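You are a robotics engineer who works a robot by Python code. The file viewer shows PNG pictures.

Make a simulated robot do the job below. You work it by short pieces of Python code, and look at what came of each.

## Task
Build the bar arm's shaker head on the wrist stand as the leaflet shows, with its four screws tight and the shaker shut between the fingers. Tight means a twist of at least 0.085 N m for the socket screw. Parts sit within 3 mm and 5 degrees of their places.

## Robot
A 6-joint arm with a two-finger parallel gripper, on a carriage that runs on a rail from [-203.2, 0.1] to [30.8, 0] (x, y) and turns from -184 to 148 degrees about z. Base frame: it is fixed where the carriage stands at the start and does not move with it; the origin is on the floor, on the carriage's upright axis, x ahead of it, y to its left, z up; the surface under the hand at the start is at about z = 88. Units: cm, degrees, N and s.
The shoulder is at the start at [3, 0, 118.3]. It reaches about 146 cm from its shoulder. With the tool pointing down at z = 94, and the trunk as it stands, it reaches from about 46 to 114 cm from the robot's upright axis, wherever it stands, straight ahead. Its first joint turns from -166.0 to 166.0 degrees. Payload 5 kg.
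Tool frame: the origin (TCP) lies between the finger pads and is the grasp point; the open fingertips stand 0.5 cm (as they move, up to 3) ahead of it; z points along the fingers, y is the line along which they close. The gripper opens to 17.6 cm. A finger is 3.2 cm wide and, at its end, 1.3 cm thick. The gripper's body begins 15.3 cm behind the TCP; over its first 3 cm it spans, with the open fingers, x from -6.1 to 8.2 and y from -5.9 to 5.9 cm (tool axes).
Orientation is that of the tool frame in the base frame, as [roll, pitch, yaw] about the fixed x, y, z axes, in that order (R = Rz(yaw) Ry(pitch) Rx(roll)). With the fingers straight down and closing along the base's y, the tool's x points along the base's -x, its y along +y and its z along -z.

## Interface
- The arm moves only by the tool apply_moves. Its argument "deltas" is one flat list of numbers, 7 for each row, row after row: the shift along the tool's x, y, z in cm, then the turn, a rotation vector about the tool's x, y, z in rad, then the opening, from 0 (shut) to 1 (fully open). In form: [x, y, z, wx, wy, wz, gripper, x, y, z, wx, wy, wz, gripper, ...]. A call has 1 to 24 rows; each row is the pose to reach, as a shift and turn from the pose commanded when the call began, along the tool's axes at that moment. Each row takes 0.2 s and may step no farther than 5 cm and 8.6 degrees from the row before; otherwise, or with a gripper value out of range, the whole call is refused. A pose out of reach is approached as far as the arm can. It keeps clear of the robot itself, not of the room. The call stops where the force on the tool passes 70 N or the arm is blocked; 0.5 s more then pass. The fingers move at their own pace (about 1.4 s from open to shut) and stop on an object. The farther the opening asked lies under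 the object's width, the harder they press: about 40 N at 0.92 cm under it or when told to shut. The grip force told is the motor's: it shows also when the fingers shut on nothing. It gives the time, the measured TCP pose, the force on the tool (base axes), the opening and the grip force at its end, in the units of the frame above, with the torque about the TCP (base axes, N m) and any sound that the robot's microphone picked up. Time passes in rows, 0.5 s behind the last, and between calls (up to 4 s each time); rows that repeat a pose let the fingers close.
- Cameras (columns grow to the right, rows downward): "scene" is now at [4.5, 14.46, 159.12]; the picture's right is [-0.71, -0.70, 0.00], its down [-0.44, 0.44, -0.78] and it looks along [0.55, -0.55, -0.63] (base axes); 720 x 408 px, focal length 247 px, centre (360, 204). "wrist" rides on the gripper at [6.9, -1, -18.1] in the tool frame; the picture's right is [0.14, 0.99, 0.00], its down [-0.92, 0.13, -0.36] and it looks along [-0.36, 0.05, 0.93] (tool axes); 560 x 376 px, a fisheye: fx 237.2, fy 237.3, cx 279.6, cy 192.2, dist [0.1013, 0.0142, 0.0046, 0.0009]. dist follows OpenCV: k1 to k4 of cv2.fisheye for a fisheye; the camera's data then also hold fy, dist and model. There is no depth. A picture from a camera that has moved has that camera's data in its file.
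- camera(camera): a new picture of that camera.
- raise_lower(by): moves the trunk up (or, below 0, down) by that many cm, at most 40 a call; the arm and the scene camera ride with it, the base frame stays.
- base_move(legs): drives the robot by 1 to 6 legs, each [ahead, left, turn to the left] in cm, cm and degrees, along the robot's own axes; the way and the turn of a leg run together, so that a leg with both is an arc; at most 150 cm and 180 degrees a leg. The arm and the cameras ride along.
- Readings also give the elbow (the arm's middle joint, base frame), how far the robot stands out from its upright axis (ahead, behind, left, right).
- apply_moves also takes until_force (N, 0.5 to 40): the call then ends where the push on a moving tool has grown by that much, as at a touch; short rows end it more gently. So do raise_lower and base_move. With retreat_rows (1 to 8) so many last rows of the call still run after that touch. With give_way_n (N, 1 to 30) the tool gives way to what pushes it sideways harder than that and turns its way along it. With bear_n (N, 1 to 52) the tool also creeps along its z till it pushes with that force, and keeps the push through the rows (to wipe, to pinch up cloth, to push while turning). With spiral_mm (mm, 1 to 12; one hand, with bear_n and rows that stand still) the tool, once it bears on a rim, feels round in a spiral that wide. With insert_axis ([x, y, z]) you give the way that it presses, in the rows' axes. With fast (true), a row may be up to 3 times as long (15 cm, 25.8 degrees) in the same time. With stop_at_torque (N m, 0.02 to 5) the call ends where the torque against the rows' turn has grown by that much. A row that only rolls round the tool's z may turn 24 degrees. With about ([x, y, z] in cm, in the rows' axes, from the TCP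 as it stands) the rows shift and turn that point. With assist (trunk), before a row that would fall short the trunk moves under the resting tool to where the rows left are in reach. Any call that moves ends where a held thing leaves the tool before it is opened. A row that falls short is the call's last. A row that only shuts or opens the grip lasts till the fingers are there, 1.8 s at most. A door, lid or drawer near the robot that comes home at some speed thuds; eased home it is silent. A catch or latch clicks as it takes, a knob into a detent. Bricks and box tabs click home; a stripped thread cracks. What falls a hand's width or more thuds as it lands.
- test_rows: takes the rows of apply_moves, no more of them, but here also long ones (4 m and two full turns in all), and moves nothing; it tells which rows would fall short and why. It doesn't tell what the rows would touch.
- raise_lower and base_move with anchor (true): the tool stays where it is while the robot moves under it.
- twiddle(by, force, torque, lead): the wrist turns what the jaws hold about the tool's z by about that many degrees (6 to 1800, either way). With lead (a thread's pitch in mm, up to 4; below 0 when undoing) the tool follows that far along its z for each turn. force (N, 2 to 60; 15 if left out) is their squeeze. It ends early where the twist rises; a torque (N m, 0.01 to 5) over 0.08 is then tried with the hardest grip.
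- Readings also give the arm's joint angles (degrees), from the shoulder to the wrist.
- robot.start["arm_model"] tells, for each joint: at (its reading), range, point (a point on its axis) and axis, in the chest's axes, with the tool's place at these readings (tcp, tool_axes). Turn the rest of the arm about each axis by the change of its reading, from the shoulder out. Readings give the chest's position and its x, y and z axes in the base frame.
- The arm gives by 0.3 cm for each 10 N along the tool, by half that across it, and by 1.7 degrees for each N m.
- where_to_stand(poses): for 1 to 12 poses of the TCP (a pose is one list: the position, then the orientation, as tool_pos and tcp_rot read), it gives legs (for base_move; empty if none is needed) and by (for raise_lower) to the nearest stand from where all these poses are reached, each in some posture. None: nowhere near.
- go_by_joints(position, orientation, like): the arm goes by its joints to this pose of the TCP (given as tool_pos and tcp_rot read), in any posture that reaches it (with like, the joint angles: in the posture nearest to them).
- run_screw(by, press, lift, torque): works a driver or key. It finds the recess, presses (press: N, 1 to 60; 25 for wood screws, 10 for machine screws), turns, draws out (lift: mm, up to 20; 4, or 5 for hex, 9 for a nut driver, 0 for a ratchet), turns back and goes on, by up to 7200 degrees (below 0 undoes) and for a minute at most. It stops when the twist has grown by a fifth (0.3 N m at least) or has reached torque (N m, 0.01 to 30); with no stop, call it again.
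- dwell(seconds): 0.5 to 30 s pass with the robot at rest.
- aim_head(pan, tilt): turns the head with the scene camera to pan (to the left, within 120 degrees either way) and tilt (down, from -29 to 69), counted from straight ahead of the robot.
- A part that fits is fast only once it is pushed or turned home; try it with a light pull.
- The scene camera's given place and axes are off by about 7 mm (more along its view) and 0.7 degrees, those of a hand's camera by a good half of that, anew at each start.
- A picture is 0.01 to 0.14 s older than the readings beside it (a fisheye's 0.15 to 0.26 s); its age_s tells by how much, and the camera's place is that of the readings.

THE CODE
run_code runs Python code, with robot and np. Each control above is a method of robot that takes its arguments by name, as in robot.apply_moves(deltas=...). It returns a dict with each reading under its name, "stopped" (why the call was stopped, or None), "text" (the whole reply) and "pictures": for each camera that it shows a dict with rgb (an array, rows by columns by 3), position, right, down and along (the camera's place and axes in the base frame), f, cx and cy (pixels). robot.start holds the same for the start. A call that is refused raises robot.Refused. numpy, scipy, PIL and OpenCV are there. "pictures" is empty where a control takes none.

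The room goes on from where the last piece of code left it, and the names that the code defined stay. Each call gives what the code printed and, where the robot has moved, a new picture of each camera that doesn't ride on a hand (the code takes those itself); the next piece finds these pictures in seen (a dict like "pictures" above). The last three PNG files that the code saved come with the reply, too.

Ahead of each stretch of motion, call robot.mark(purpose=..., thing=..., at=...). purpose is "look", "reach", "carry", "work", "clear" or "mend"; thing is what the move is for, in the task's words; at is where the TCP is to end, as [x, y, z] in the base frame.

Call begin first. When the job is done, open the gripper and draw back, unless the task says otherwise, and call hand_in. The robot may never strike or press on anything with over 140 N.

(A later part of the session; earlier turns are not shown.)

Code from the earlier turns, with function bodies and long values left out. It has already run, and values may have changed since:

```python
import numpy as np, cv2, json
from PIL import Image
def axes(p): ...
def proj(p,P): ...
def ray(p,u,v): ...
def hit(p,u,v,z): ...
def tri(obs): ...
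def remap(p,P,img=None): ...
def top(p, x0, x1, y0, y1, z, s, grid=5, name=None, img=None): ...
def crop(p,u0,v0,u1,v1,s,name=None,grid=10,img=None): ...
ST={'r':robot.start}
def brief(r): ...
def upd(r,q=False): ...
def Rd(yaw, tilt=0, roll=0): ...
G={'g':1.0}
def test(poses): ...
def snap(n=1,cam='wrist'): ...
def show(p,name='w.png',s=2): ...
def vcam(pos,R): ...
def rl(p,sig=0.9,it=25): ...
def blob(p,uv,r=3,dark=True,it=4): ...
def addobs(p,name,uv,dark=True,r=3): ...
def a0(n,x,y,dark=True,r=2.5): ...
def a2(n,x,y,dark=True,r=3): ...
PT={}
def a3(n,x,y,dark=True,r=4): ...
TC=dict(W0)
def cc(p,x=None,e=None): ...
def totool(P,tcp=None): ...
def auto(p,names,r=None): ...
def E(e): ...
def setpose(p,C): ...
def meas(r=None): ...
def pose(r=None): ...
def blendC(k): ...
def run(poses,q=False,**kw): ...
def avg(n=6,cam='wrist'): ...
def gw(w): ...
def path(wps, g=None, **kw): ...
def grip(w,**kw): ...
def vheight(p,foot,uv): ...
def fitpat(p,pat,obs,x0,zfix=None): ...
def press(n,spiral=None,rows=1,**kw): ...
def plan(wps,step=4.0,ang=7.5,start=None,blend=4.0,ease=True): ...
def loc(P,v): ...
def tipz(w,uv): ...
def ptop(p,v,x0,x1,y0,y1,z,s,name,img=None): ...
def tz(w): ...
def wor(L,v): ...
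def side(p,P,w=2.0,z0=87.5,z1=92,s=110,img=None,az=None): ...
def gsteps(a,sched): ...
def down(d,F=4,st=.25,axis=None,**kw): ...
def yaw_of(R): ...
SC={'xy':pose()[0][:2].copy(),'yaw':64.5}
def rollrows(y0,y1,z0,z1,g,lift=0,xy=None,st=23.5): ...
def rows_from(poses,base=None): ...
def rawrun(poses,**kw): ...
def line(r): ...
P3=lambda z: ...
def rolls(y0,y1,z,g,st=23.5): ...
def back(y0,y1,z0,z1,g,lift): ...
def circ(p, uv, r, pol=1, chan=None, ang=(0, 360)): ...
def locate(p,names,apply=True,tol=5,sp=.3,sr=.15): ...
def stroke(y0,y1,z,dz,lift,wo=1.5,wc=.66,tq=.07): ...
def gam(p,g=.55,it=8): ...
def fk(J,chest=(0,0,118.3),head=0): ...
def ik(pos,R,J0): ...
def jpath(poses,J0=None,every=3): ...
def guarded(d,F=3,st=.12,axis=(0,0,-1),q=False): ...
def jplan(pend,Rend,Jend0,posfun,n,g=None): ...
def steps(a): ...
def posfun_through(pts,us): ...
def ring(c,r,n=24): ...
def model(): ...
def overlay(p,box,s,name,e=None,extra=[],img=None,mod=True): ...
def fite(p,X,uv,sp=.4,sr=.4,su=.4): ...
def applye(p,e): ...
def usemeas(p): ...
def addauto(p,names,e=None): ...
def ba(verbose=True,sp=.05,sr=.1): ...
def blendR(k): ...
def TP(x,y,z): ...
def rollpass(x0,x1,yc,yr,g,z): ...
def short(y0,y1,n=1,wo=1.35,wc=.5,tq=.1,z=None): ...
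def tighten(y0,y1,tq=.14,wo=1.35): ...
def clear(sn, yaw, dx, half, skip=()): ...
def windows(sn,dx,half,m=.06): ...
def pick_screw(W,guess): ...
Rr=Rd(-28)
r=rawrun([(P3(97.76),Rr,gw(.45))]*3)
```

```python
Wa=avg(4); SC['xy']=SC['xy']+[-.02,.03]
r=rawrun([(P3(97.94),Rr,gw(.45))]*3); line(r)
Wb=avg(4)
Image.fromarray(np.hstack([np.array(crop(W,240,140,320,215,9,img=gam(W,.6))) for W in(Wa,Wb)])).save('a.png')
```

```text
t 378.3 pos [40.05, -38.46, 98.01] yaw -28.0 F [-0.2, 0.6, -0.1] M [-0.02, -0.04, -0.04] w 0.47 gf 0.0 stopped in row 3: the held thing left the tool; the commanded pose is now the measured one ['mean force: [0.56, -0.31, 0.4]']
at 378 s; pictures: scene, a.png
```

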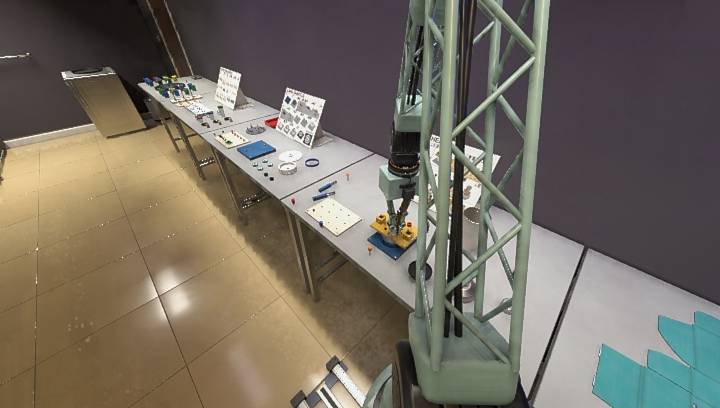

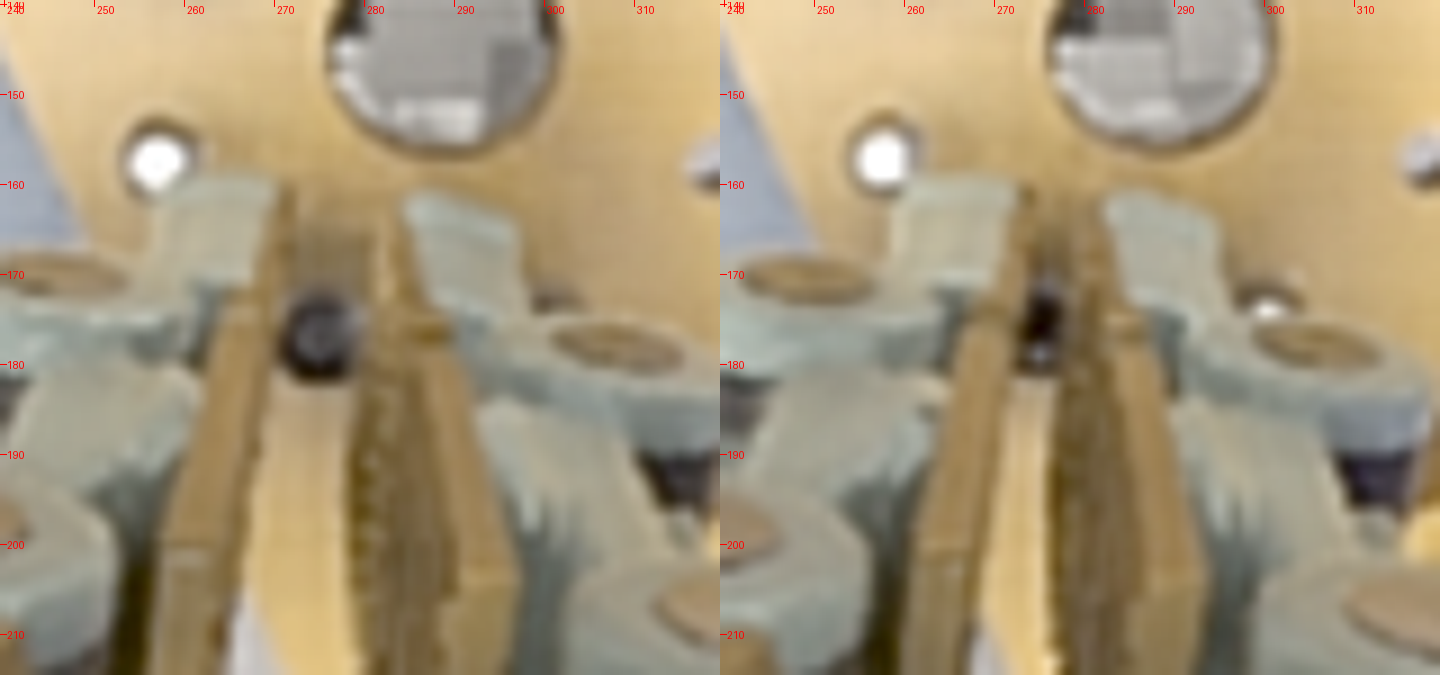

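```python
ST['C']=(np.r_[meas()[0][:2],97.97],Rr); g=gw(1.35); SC['xy']=pose()[0][:2]; SC['tot']=323
rawrun([(P3(97.97),Rr,g)]+rolls(-28,290,97.97,g)+[(P3(97.6),Rd(295),g),(P3(97.45),Rd(295),g),(P3(97.42),Rd(295),g),(P3(97.41),Rd(295),g)])
Wc=avg(5); e=locate(Wc,['q_mm','h3','h4','c_pp']); print(pose()[0],meas()[0],PT['q_mp'])
b=blob(Wc,(275,177),7); print('head in tool',hit(cc(TC),*b,2.8)); overlay(Wc,(215,110,345,230),10,'a.png',img=gam(Wc,.7))
```

```text
locate ['q_mm', 'h3', 'h4', 'c_pp'] [-0.13 -0.02  0.11  0.01 -0.11 -0.12] res [-0.  -0.   0.1 -0.1 -0.1 -0.   0.   0.2]
[ 39.91845168 -38.48109692  97.52121202] [ 39.98 -38.51  97.31] [ 39.95230564 -38.43540853  93.9       ]
head in tool [-0.12048522 -0.04354409  2.8       ]
at 384 s; pictures: scene, a.png
```

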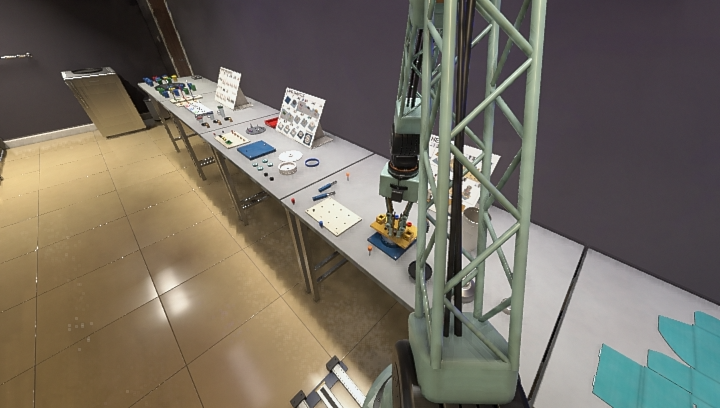

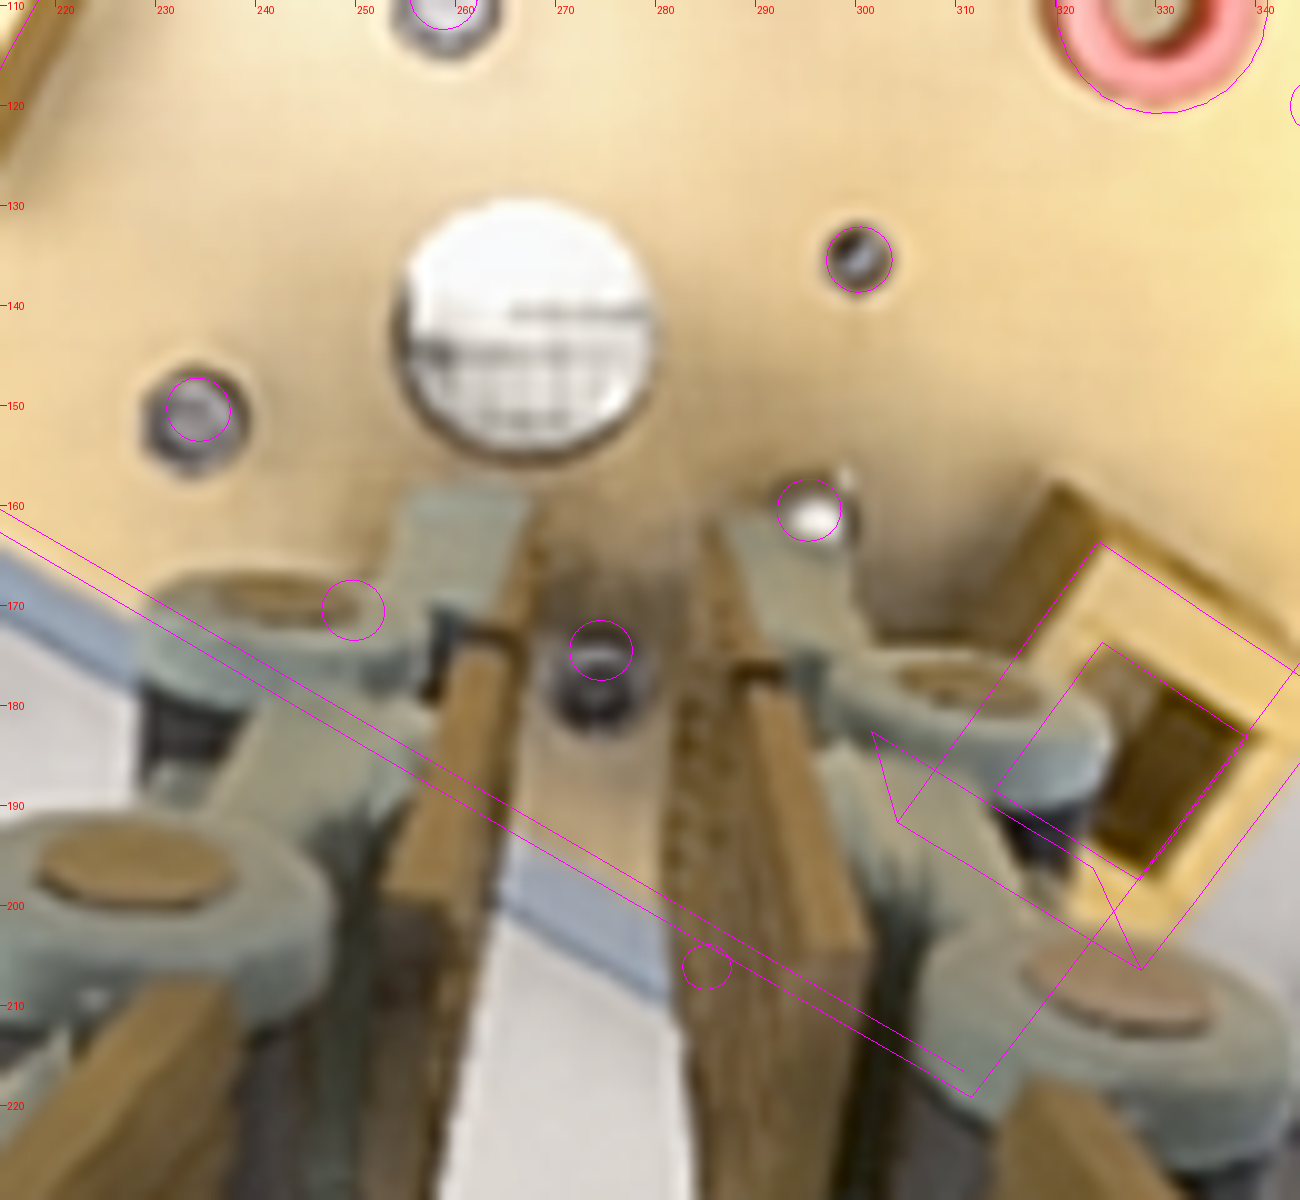

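```python
SC['xy']=pose()[0][:2]+(Rd(295)@[-.08,-.04,0])[:2]; G['g']=g
r=guarded(.5,2.2,.06); z=pose()[0][2]+.1; SC['z']=z
line(rawrun([(P3(z),Rd(295),g),(P3(z),Rd(295),gw(.5))]))
r=rawrun(rolls(295,-28,z,gw(.5)),stop_at_torque=.11); line(r)
if not r['stopped'] and r['width']>.75:
    SC['yaw']=-28; SC['tot']+=323; SC['xy']=SC['xy']+np.array(r['ft_force'][:2])*.008
    r=stroke(295,-28,z,0,.35,wo=1.35,wc=.5,tq=.11)
```

```text
t 384.7 pos [39.93, -38.54, 97.32] yaw -65.1 F [-0.5, 0.1, 0.6] M [0.01, 0.03, 0.01] w 1.31 gf 0.0 stopped in row 3: the force on the tool changed by as much as was asked; the commanded pose now lies on the row's line, as far along as the tool got []
   C [ 39.92 -38.48  97.53]
t 385.4 pos [39.95, -38.33, 97.57] yaw -65.2 F [-2.5, -0.6, 0.3] M [-0.05, 0.03, 0.02] w 0.95 gf 15.6  []
t 389.4 pos [39.98, -38.45, 97.4] yaw -28.2 F [-1.1, 2.4, 0.6] M [0.06, 0.05, -0.04] w 0.89 gf 12.6  []
tot 845 regrip F [0.1, 0.4, 3.1] [40.07, -38.37, 97.6] | t 397.8 pos [40.02, -38.42, 97.6] yaw 95.5 F [0.6, 1.2, -0.4] M [0.0, -0.01, -0.01] w 0.44 gf 0.0 stopped in row 10: the held thing left the tool; the commanded pose is now the measured one []
at 398 s; pictures: scene
```

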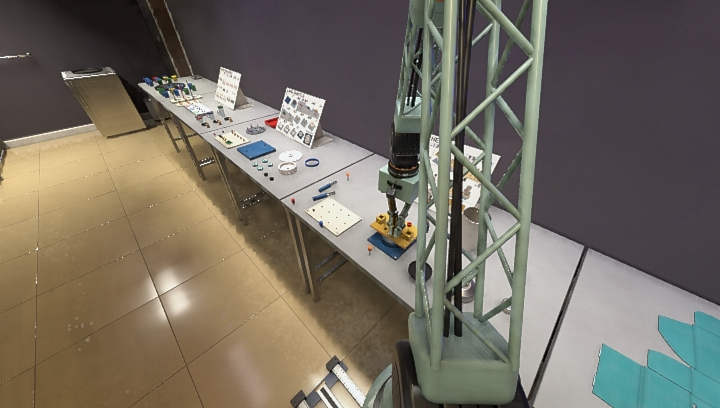

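```python
DX=1.28; S=np.r_[SC['xy'],0]; ST['C']=(P3(97.6),Rd(95.5)); g=gw(1.2); SC['tot']=800
def PO(y,z): return np.r_[(S+Rd(y)@[DX,0,0])[:2],z]
a=[(P3(97.7),Rd(95.5),g)]+path([(PO(132,97.7),Rd(132)),(PO(132,97.45),Rd(132))],g=g,start=(P3(97.7),Rd(95.5)),blend=.1)
run(a,q=True)
Wd=avg(5); e=locate(Wd,['q_mm','c_mp','c_pp']); print(pose()[0],meas()[0],PO(132,0))
S=np.r_[PT['q_mp'][:2],0]
b=blob(Wd,(273,190),7); print('head in tool',hit(cc(TC),*b,3.0)); overlay(Wd,(205,130,335,240),10,'a.png',img=gam(Wd,.7))
```

```text
locate ['q_mm', 'c_mp', 'c_pp'] [-0.04 -0.18  0.    0.06 -1.35 -0.56] res [-0.4 -0.4  0.1  0.2  0.2  0.1]
[ 39.0180713  -37.60575397  97.45437612] [ 39.16 -37.52  97.57] [ 39.05560735 -37.42126219   0.        ]
head in tool [-0.93263786  0.09656794  3.        ]
at 400 s; pictures: scene, a.png
```

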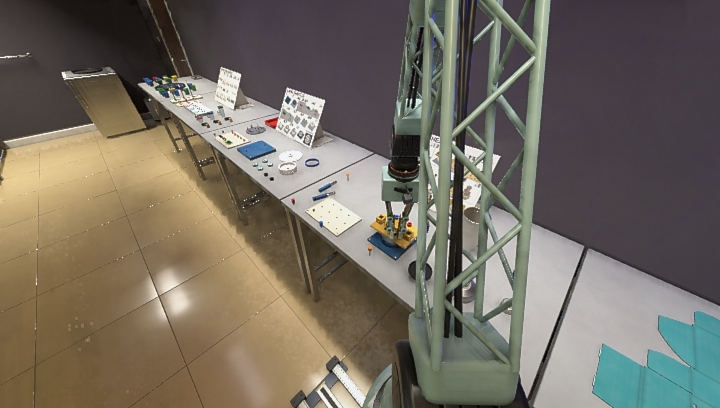

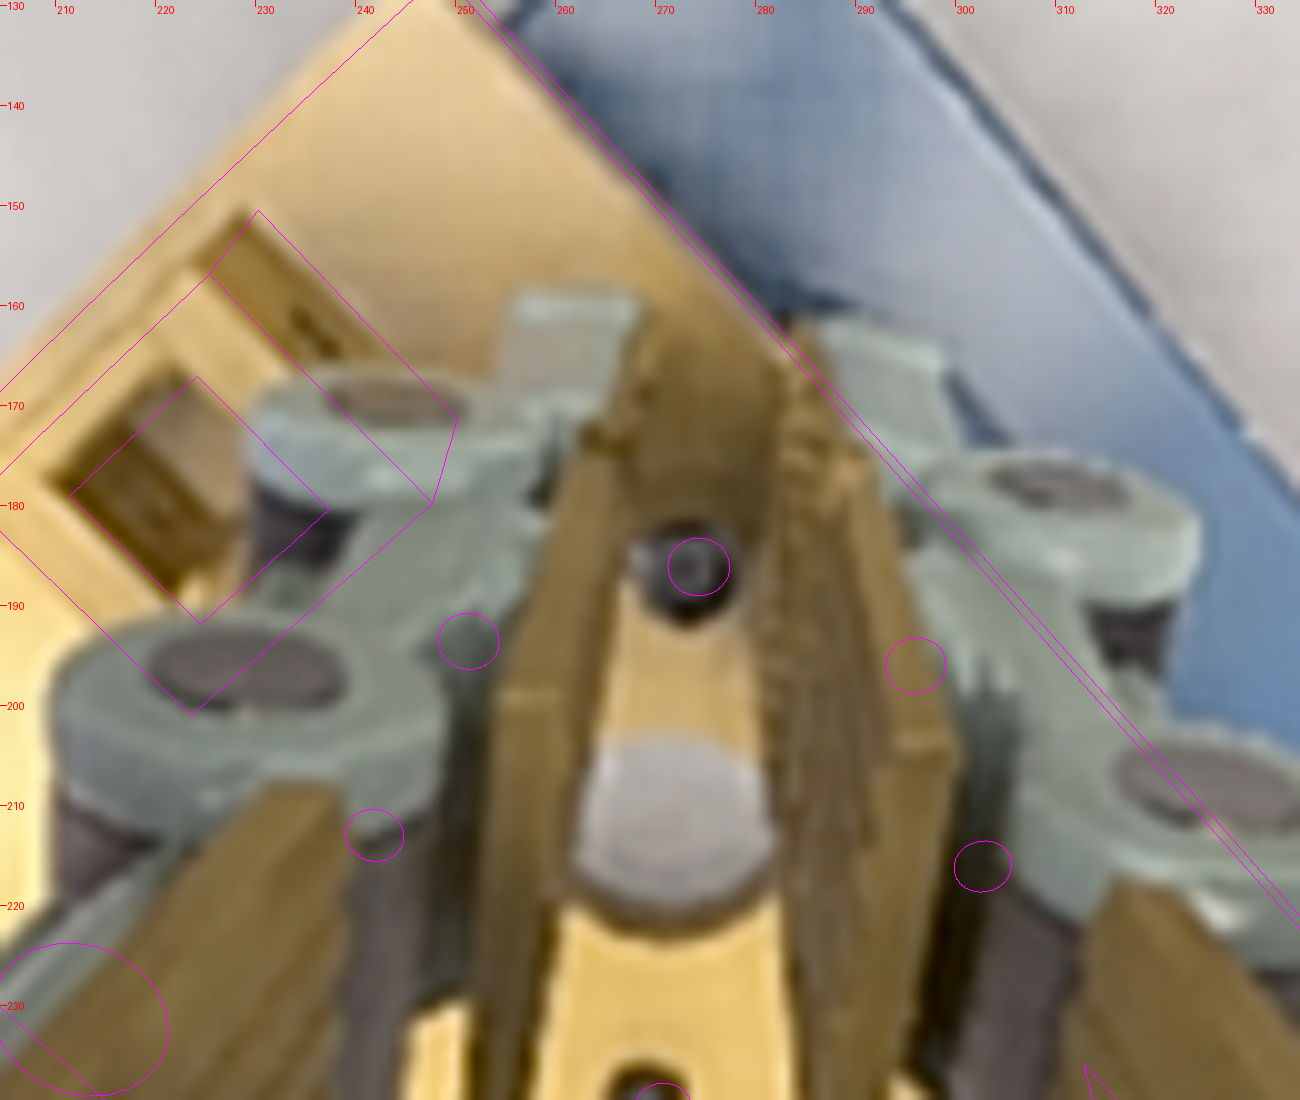

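```python
S=np.r_[SC['xy'],0]; ST['C']=(PO(132,97.45),Rd(132))
line(upd(robot.dwell(seconds=.5),q=True))
We=avg(5); b=blob(We,(273,189),7); print(b,'head in tool',hit(cc(TC),*b,3.1)); overlay(We,(205,130,335,240),10,'a.png',img=gam(We,.7)); print(pose()[0])
```

```text
t 400.5 pos [39.14, -37.52, 97.55] yaw 131.8 F [1.5, 1.2, 1.8] M [-0.02, -0.01, 0.03] w 1.21 gf 0.0  ['mean force: [1.54, 0.25, 1.07]']
[275.36163457 185.9259271 ] head in tool [-0.97150191  0.15144797  3.1       ]
[ 39.05560735 -37.42126219  97.45      ]
at 401 s; pictures: scene, a.png
```

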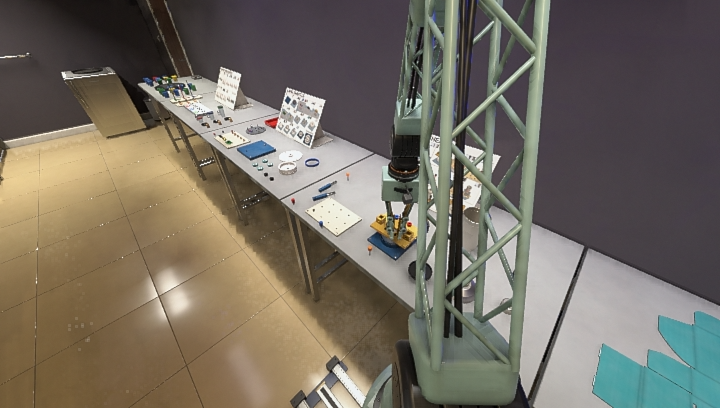

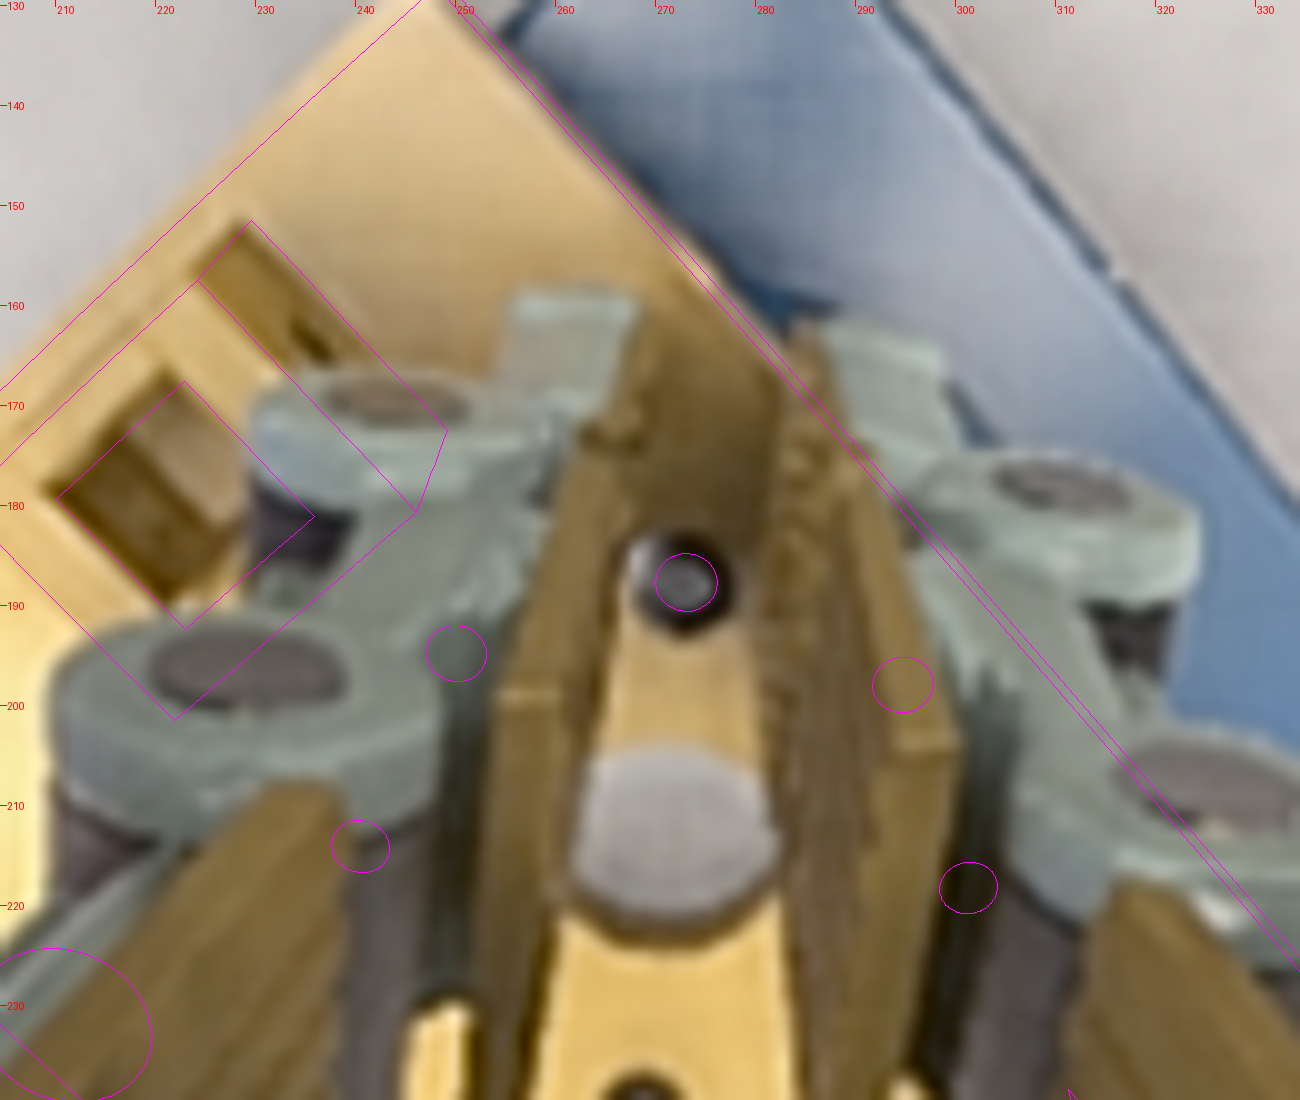

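```python
S=S+Rd(132)@[.13,.1,0]
rawrun([(PO(132,97.45),Rd(132),g)]*2)
r=guarded(.9,2.5,.08)
Wf=avg(5); crop(Wf,235,150,320,230,12,'a.png',img=gam(Wf,.7)); print(proj(cc(TC),[[-1.28,0,2.2],[-1.28,0,2.9]]))
```

```text
t 402.3 pos [39.24, -37.25, 97.37] yaw 131.7 F [-0.6, 1.0, 1.0] M [0.01, 0.02, -0.07] w 1.23 gf 0.1 stopped in row 3: the force on the tool changed by as much as was asked; the commanded pose now lies on the row's line, as far along as the tool got []
   C [ 39.04 -37.26  97.34]
[[273.15626139 192.2210676 ]
 [273.26988989 189.48054443]]
at 402 s; pictures: scene, a.png
```

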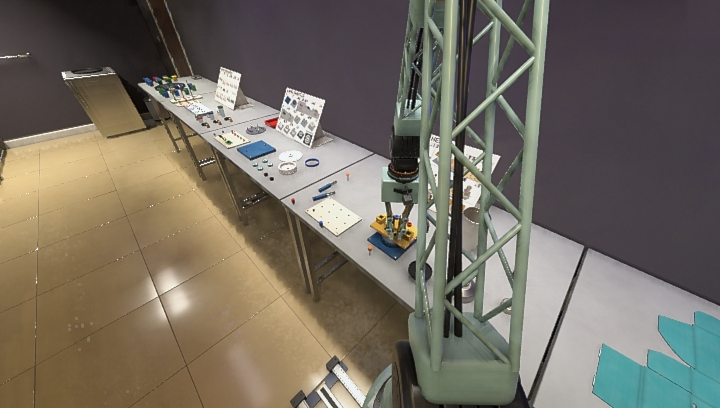

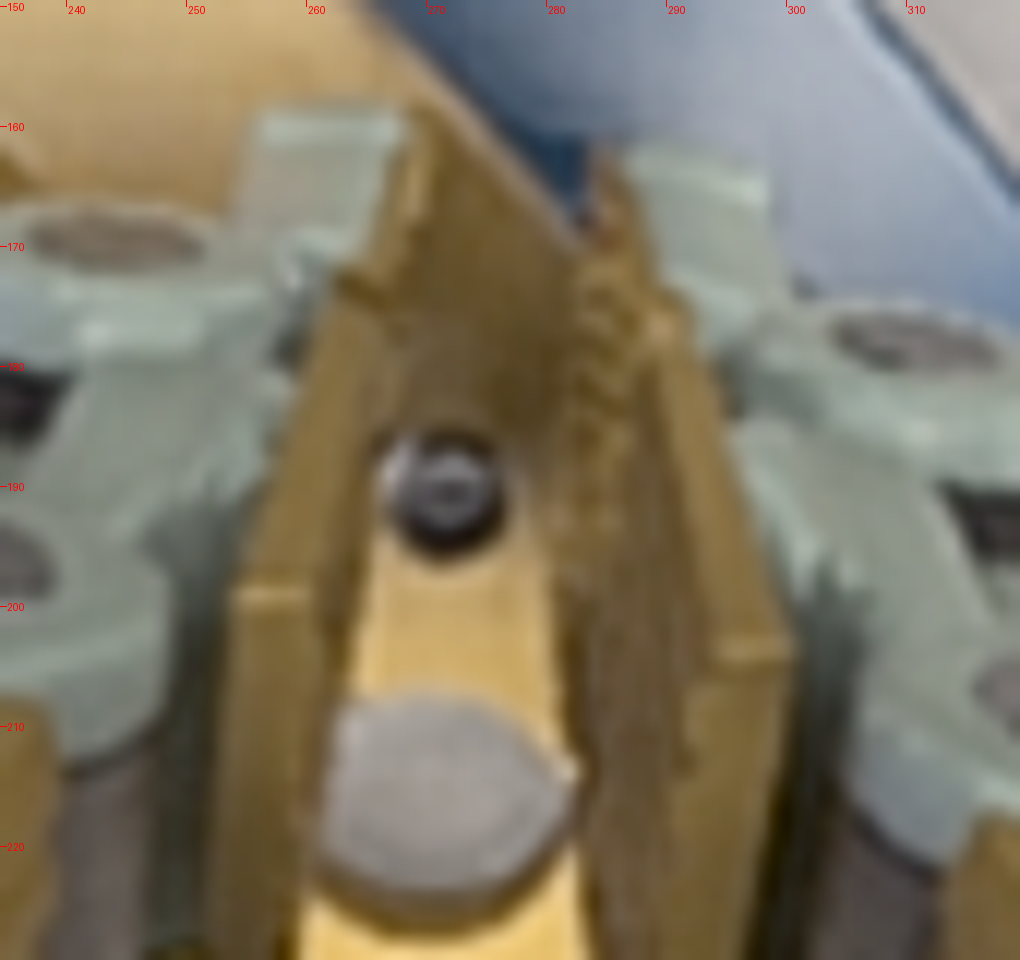

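```python
S=S+Rd(132)@[-.04,-.12,0]
r=rawrun([(PO(132,97.4),Rd(132),g)]*3); line(r)
r=guarded(.8,3,.08)
Wf=avg(5); crop(Wf,235,150,320,230,12,'a.png',img=gam(Wf,.7))
```

```text
t 402.9 pos [39.2, -37.29, 97.37] yaw 132.2 F [0.9, 2.2, -0.2] M [0.05, -0.01, -0.01] w 1.19 gf 0.0  ['mean force: [0.94, 1.92, -0.1]']
t 404.4 pos [39.08, -37.17, 97.28] yaw 132.2 F [1.8, 1.8, -1.1] M [0.0, -0.03, 0.01] w 1.19 gf 0.1 stopped in row 5: the force on the tool changed by as much as was asked; the commanded pose now lies on the row's line, as far along as the tool got []
   C [ 38.98 -37.37  97.31]
at 404 s; pictures: scene, a.png
```

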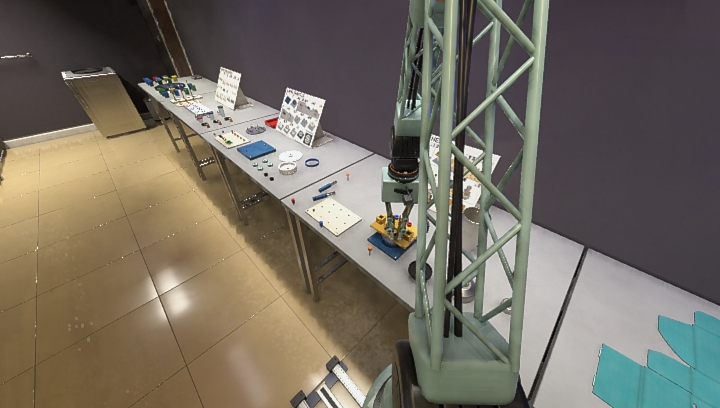

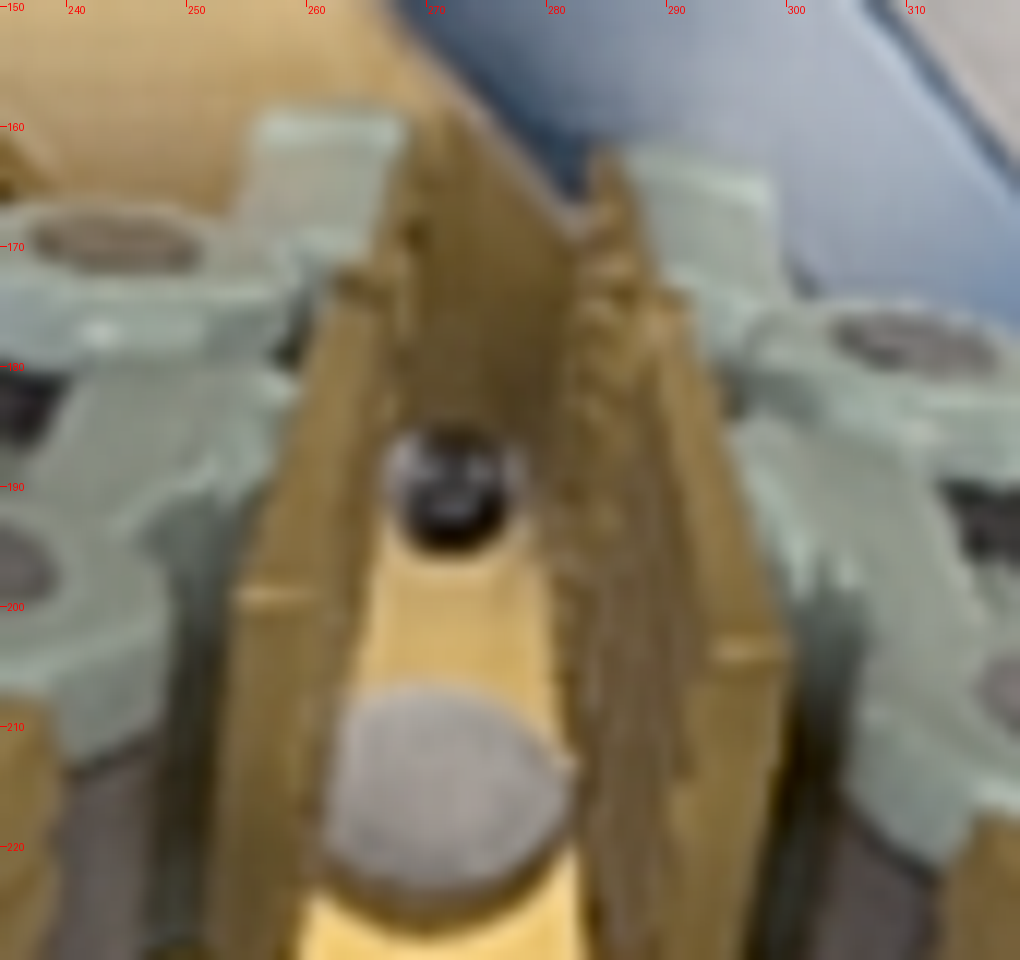

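```python
g=gw(1.35); S=np.r_[SC['xy'],0]+Rd(132)@[.1,0,0]*0
a=[(PO(132,97.9)+Rd(132)@[0,.15,0],Rd(132),gw(1.2)),(P3(98.0),Rd(138),g)]+rolls(138,220,98.0,g)+[(P3(97.7),Rd(225),g),(P3(97.5),Rd(225),g),(P3(97.46),Rd(225),g),(P3(97.45),Rd(225),g)]
line(rawrun(a))
Wg=avg(5); crop(Wg,235,135,320,220,12,'a.png',img=gam(Wg,.7)); print(proj(cc(TC),[[0,0,2.8],[2.21,.91,3.05],[-2.21,.91,3.05]]))
```

```text
t 406.5 pos [40.1, -38.39, 97.41] yaw -134.8 F [-0.4, -0.1, 1.3] M [0.01, 0.0, 0.02] w 1.33 gf 0.1  []
[[275.03045528 176.98767296]
 [288.25745712 154.35430384]
 [281.42169713 199.01807151]]
at 407 s; pictures: scene, a.png
```

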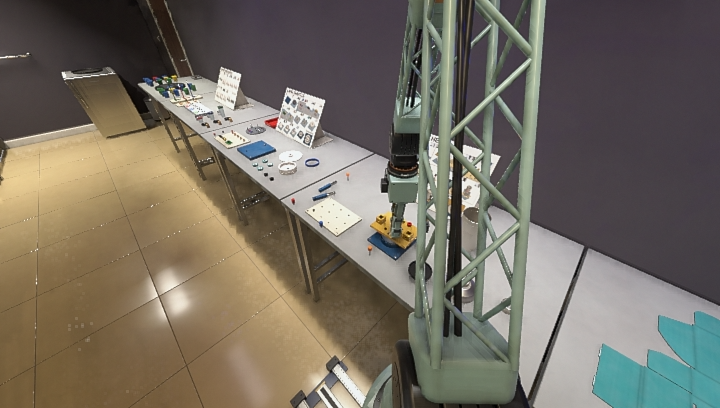

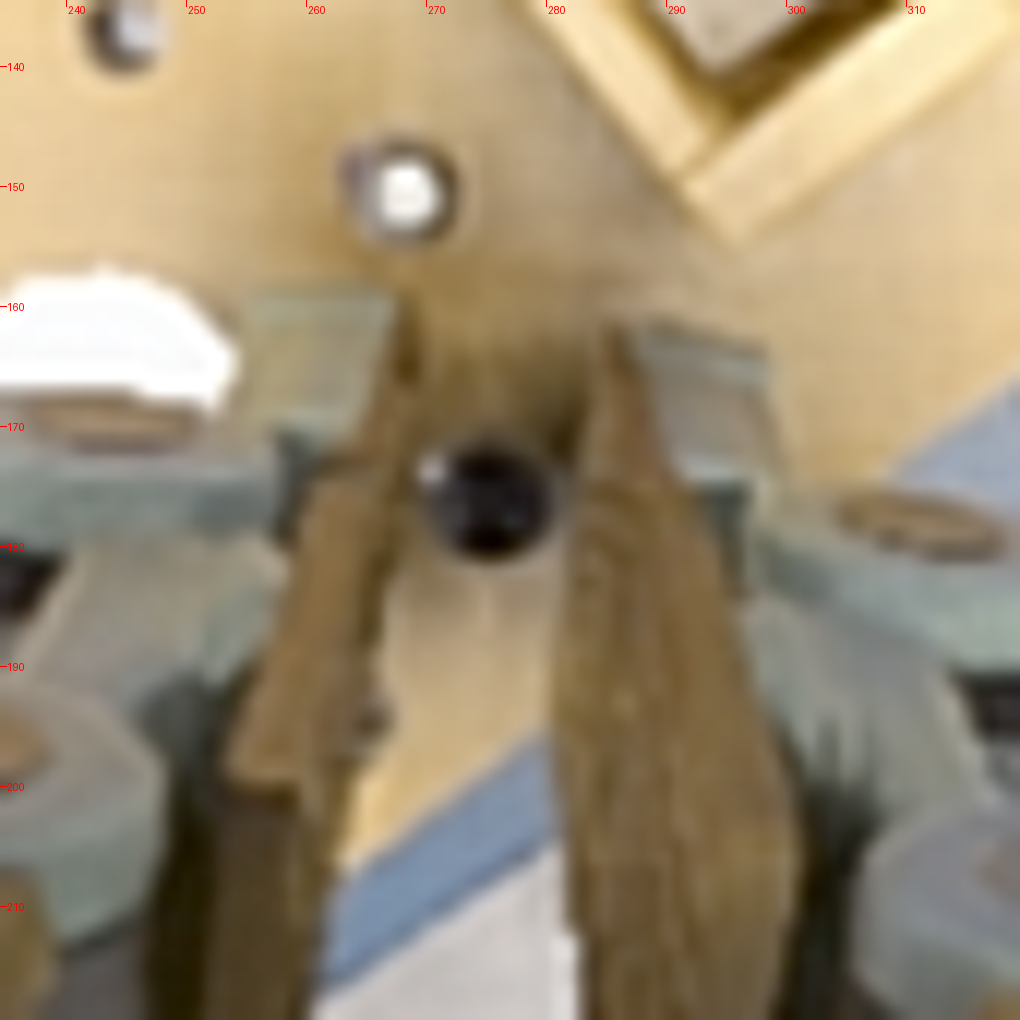

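```python
o=hit(cc(TC),268,150.6,3.05); print(o)
SC['xy']=SC['xy']+(Rd(225)@[o[0]-2.21,.02,0])[:2]; ST['C']=(pose()[0],Rd(225))
rawrun([(P3(97.2),Rd(225),g),(P3(97.05),Rd(225),g),(P3(97.03),Rd(225),g)])
r=guarded(.6,2.5,.07)
ZW=pose()[0][2]+.16; SC['yaw']=225
if abs(meas()[0][2]-96.8)<.2: r=short(236,214,3)
```

```text
[ 2.3087984  -0.94854606  3.05      ]
t 409.1 pos [39.9, -38.47, 96.77] yaw -135.0 F [0.4, 0.4, 0.0] M [-0.01, -0.04, 0.03] w 1.33 gf 0.1 stopped in row 7: the force on the tool changed by as much as was asked; the commanded pose now lies on the row's line, as far along as the tool got []
   C [ 39.83 -38.43  96.8 ]
822 t 411.0 grip 0.95 18.9 [1.5, -1.2, -0.3] | end 0.95 18.3 [0.3, -0.4, -0.4] 0.03 
844 t 413.5 grip 0.95 19.4 [2.4, -0.1, -0.5] | end 0.95 19.8 [0.4, 0.0, 0.8] 0.05 
866 t 415.8 grip 0.95 18.0 [1.8, -0.2, 0.7] | end 0.95 18.3 [0.7, -1.9, 0.7] 0.09
at 416 s; pictures: scene
```

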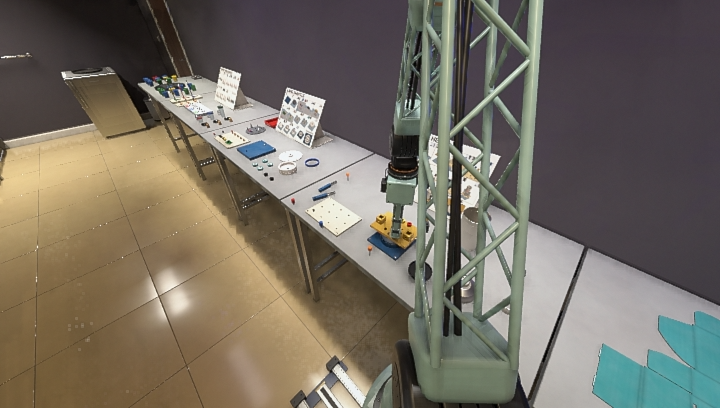

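```python
def short(y0,y1,n=1,wo=1.35,wc=.5,tq=.1,z=None):
    z=z or ZW
    for i in range(n):
        p_,R_=pose(); a=[]
        if G['g']<gw(1.1): a.append((p_,R_,gw(wo)))
        y=SC['yaw']
        if np.linalg.norm(p_-P3(z))>1e-4: y+=3; a.append((P3(z),Rd(y),gw(wo)))
        a+=rolls(y,y0-1.5,z,gw(wo))+[(P3(z),Rd(y0-.3),gw(wo)),(P3(z),Rd(y0),gw(wo)),(P3(z),Rd(y0),gw(wc))]
        r1=rawrun(a)
        r=rawrun(rolls(y0,y1,z,gw(wc)),stop_at_torque=tq); ye=y1
        if r['stopped']:
            ye=y0-(r['joint angles'][6]-r1['joint angles'][6]); ST['C']=(P3(z),Rd(ye))
        SC['yaw']=ye; SC['tot']+=y0-ye
        print(round(SC['tot']),'t',r['time'],'grip',r1['width'],r1['gripper_force'],r1['ft_force'],r1['moment'][2],'| end',r['width'],r['gripper_force'],r['ft_force'],r['moment'][2],r['tcp_rot'][2],'STOP at %.0f'%ye if r['stopped'] else '')
        if r['stopped'] or r1['stopped'] or r['width']<.7 or np.linalg.norm(r['ft_force'])>12: break
    return r
SC['tot']=800; SC['xy']=SC['xy']+[.02,-.01]
r=short(237,215,3)
```

```text
822 t 418.7 grip 0.95 25.5 [-0.6, -0.2, 0.2] -0.05 | end 0.95 24.9 [0.4, 0.3, 1.0] 0.03 -145.3 
844 t 421.0 grip 0.95 13.0 [-1.8, 1.1, -0.5] 0.0 | end 0.95 25.5 [-2.5, 2.1, -0.8] 0.02 -145.1 
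866 t 423.8 grip 0.95 26.7 [0.1, -0.4, 0.3] -0.03 | end 0.95 26.4 [-2.6, 2.6, -0.1] 0.01 -145.2
at 424 s; pictures: scene
```

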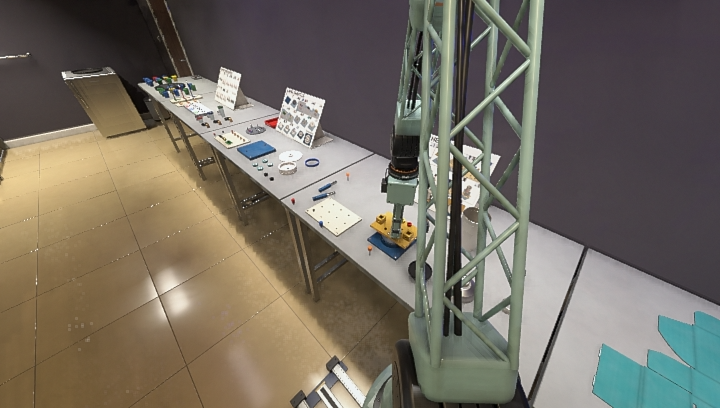

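```python
SC['xy']=SC['xy']+[-.03,.03]; S=np.r_[SC['xy'],0]; Rr=Rd(210); g=gw(2.9); zr=ZW+.06
p_,R_=pose()
a=[(p_,R_,gw(1.35)),(P3(97.75),Rd(215),gw(1.35)),(P3(97.8),Rd(212),gw(1.35)),(TP(.4,-.72,97.8),Rr,g),(TP(.75,-.72,97.75),Rr,g),(TP(.75,-.72,97.2),Rr,g),(TP(.75,-.72,zr),Rr,g)]
line(rawrun(a))
F=rollpass(.75,-1.2,-1.22,-.72,g,zr)
upd(robot.dwell(seconds=.5),q=True); print(Rr.T@ST['r']['ft_force']); Wh=avg(6)
crop(Wh,235,130,330,215,11,'a.png',img=gam(Wh,.7))
```

```text
t 425.8 pos [39.6, -39.42, 97.03] yaw -149.8 F [-1.0, 0.1, -0.3] M [-0.01, -0.02, -0.01] w 2.94 gf 0.0  []
t 427.9 tool F [ 2.8  6.6 -2.2] pos [ -1.23  -1.14 -96.98] w 3.0 
[ 2.25692194  5.69089653 -1.1       ]
at 428 s; pictures: scene, a.png
```

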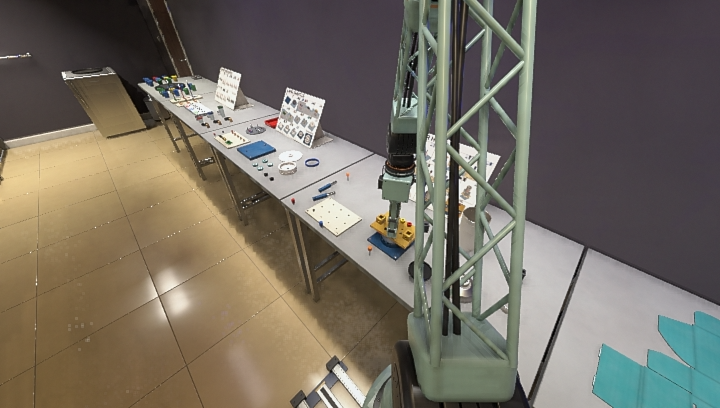

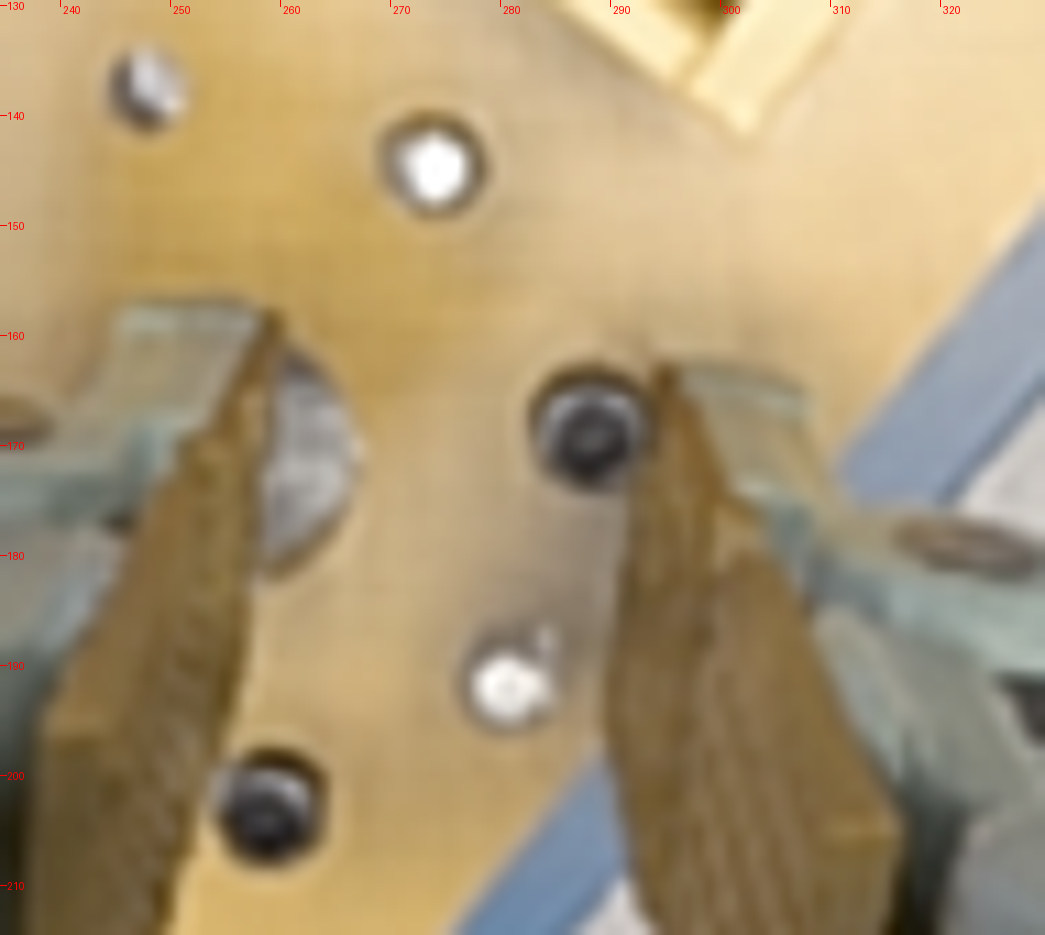

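```python
print(SC, S, zr, g, ZW)
print(pose())
```

```text
{'xy': array([ 39.81809138, -38.40820645]), 'yaw': 215, 'z': np.float64(97.63121202107091), 'tot': 866} [ 39.81809138 -38.40820645   0.        ] 97.02 0.16477272727272727 96.96
(array([ 41.46732186, -38.86475744,  97.02      ]), array([[-0.8660254, -0.5      ,  0.       ],
       [-0.5      ,  0.8660254,  0.       ],
       [ 0.       ,  0.       , -1.       ]]))
at 428 s; pictures: none, as the robot has not moved
```

```python
W=avg(4)
from PIL import Image
Image.fromarray(W['rgb']).resize((1120,752),Image.BICUBIC).save('w.png')
```

```text
at 428 s; pictures: w.png
```

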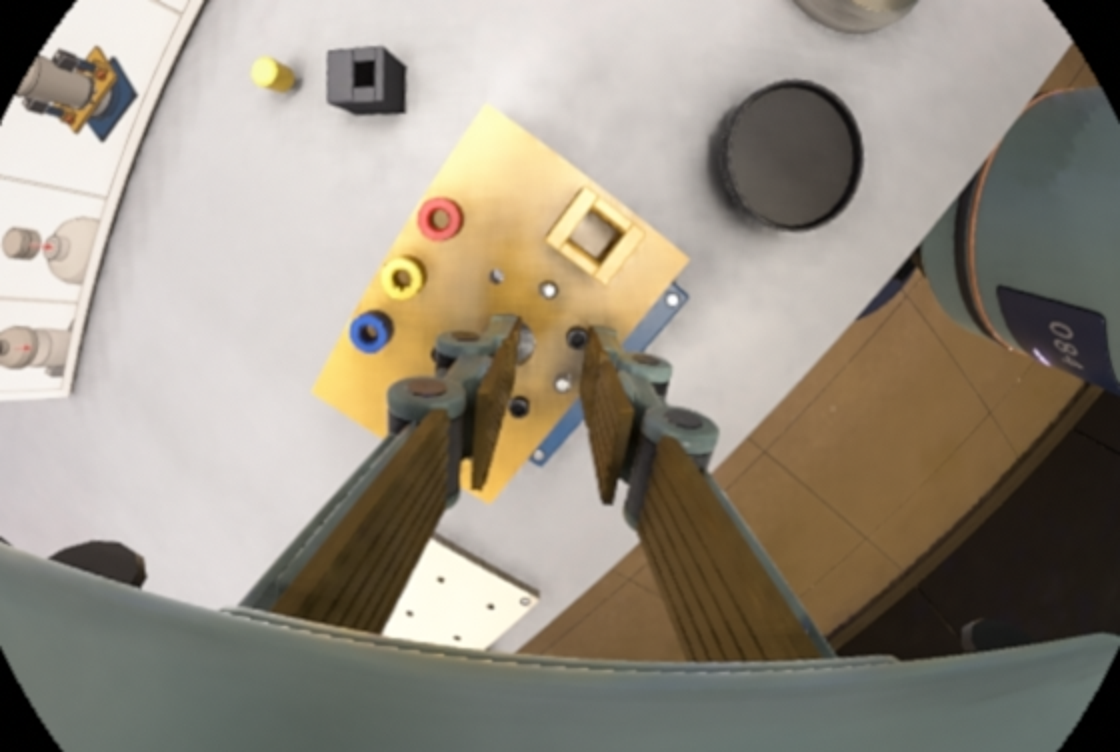

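```python
robot.mark(purpose="work",thing="socket screw",at=[41.5,-38.8,97.0])
for i in range(2):
    F=rollpass(.75,-1.2,-1.32,-.72,g,zr)
    if abs(F[0])>7: break
robot.dwell(seconds=.5)
Wh2=avg(10)
def heads(W):
    out={}
    for n,uv,r,dark in [('scr',(288.2,169.3),4.5,True),('d1',(274.1,144.8),3,False),('d2',(280.6,191.8),3,False),('fpp',(259,203),5,True)]:
        out[n]=np.round(blob(W,uv,r+1,dark),2)
    return out
print(heads(Wh)); print(heads(Wh2))
a=[np.array(crop(w,245,130,315,215,9,None,img=gam(w))) for w in (Wh,Wh2)]
Image.fromarray(np.hstack(a)).save('c.png')
```

```text
t 430.4 tool F [ 2.   8.1 -0.5] pos [ -1.05  -1.09 -96.93] w 3.04 
t 432.6 tool F [ 2.2  6.9 -1. ] pos [ -1.06  -1.1  -96.93] w 3.04 
{'scr': array([288.97, 170.5 ]), 'd1': array([274.16, 144.89]), 'd2': array([280.81, 191.94]), 'fpp': array([259.1 , 203.37])}
{'scr': array([289.12, 171.01]), 'd1': array([274.71, 145.58]), 'd2': array([281.18, 192.32]), 'fpp': array([259.45, 203.63])}
at 433 s; pictures: scene, c.png
```

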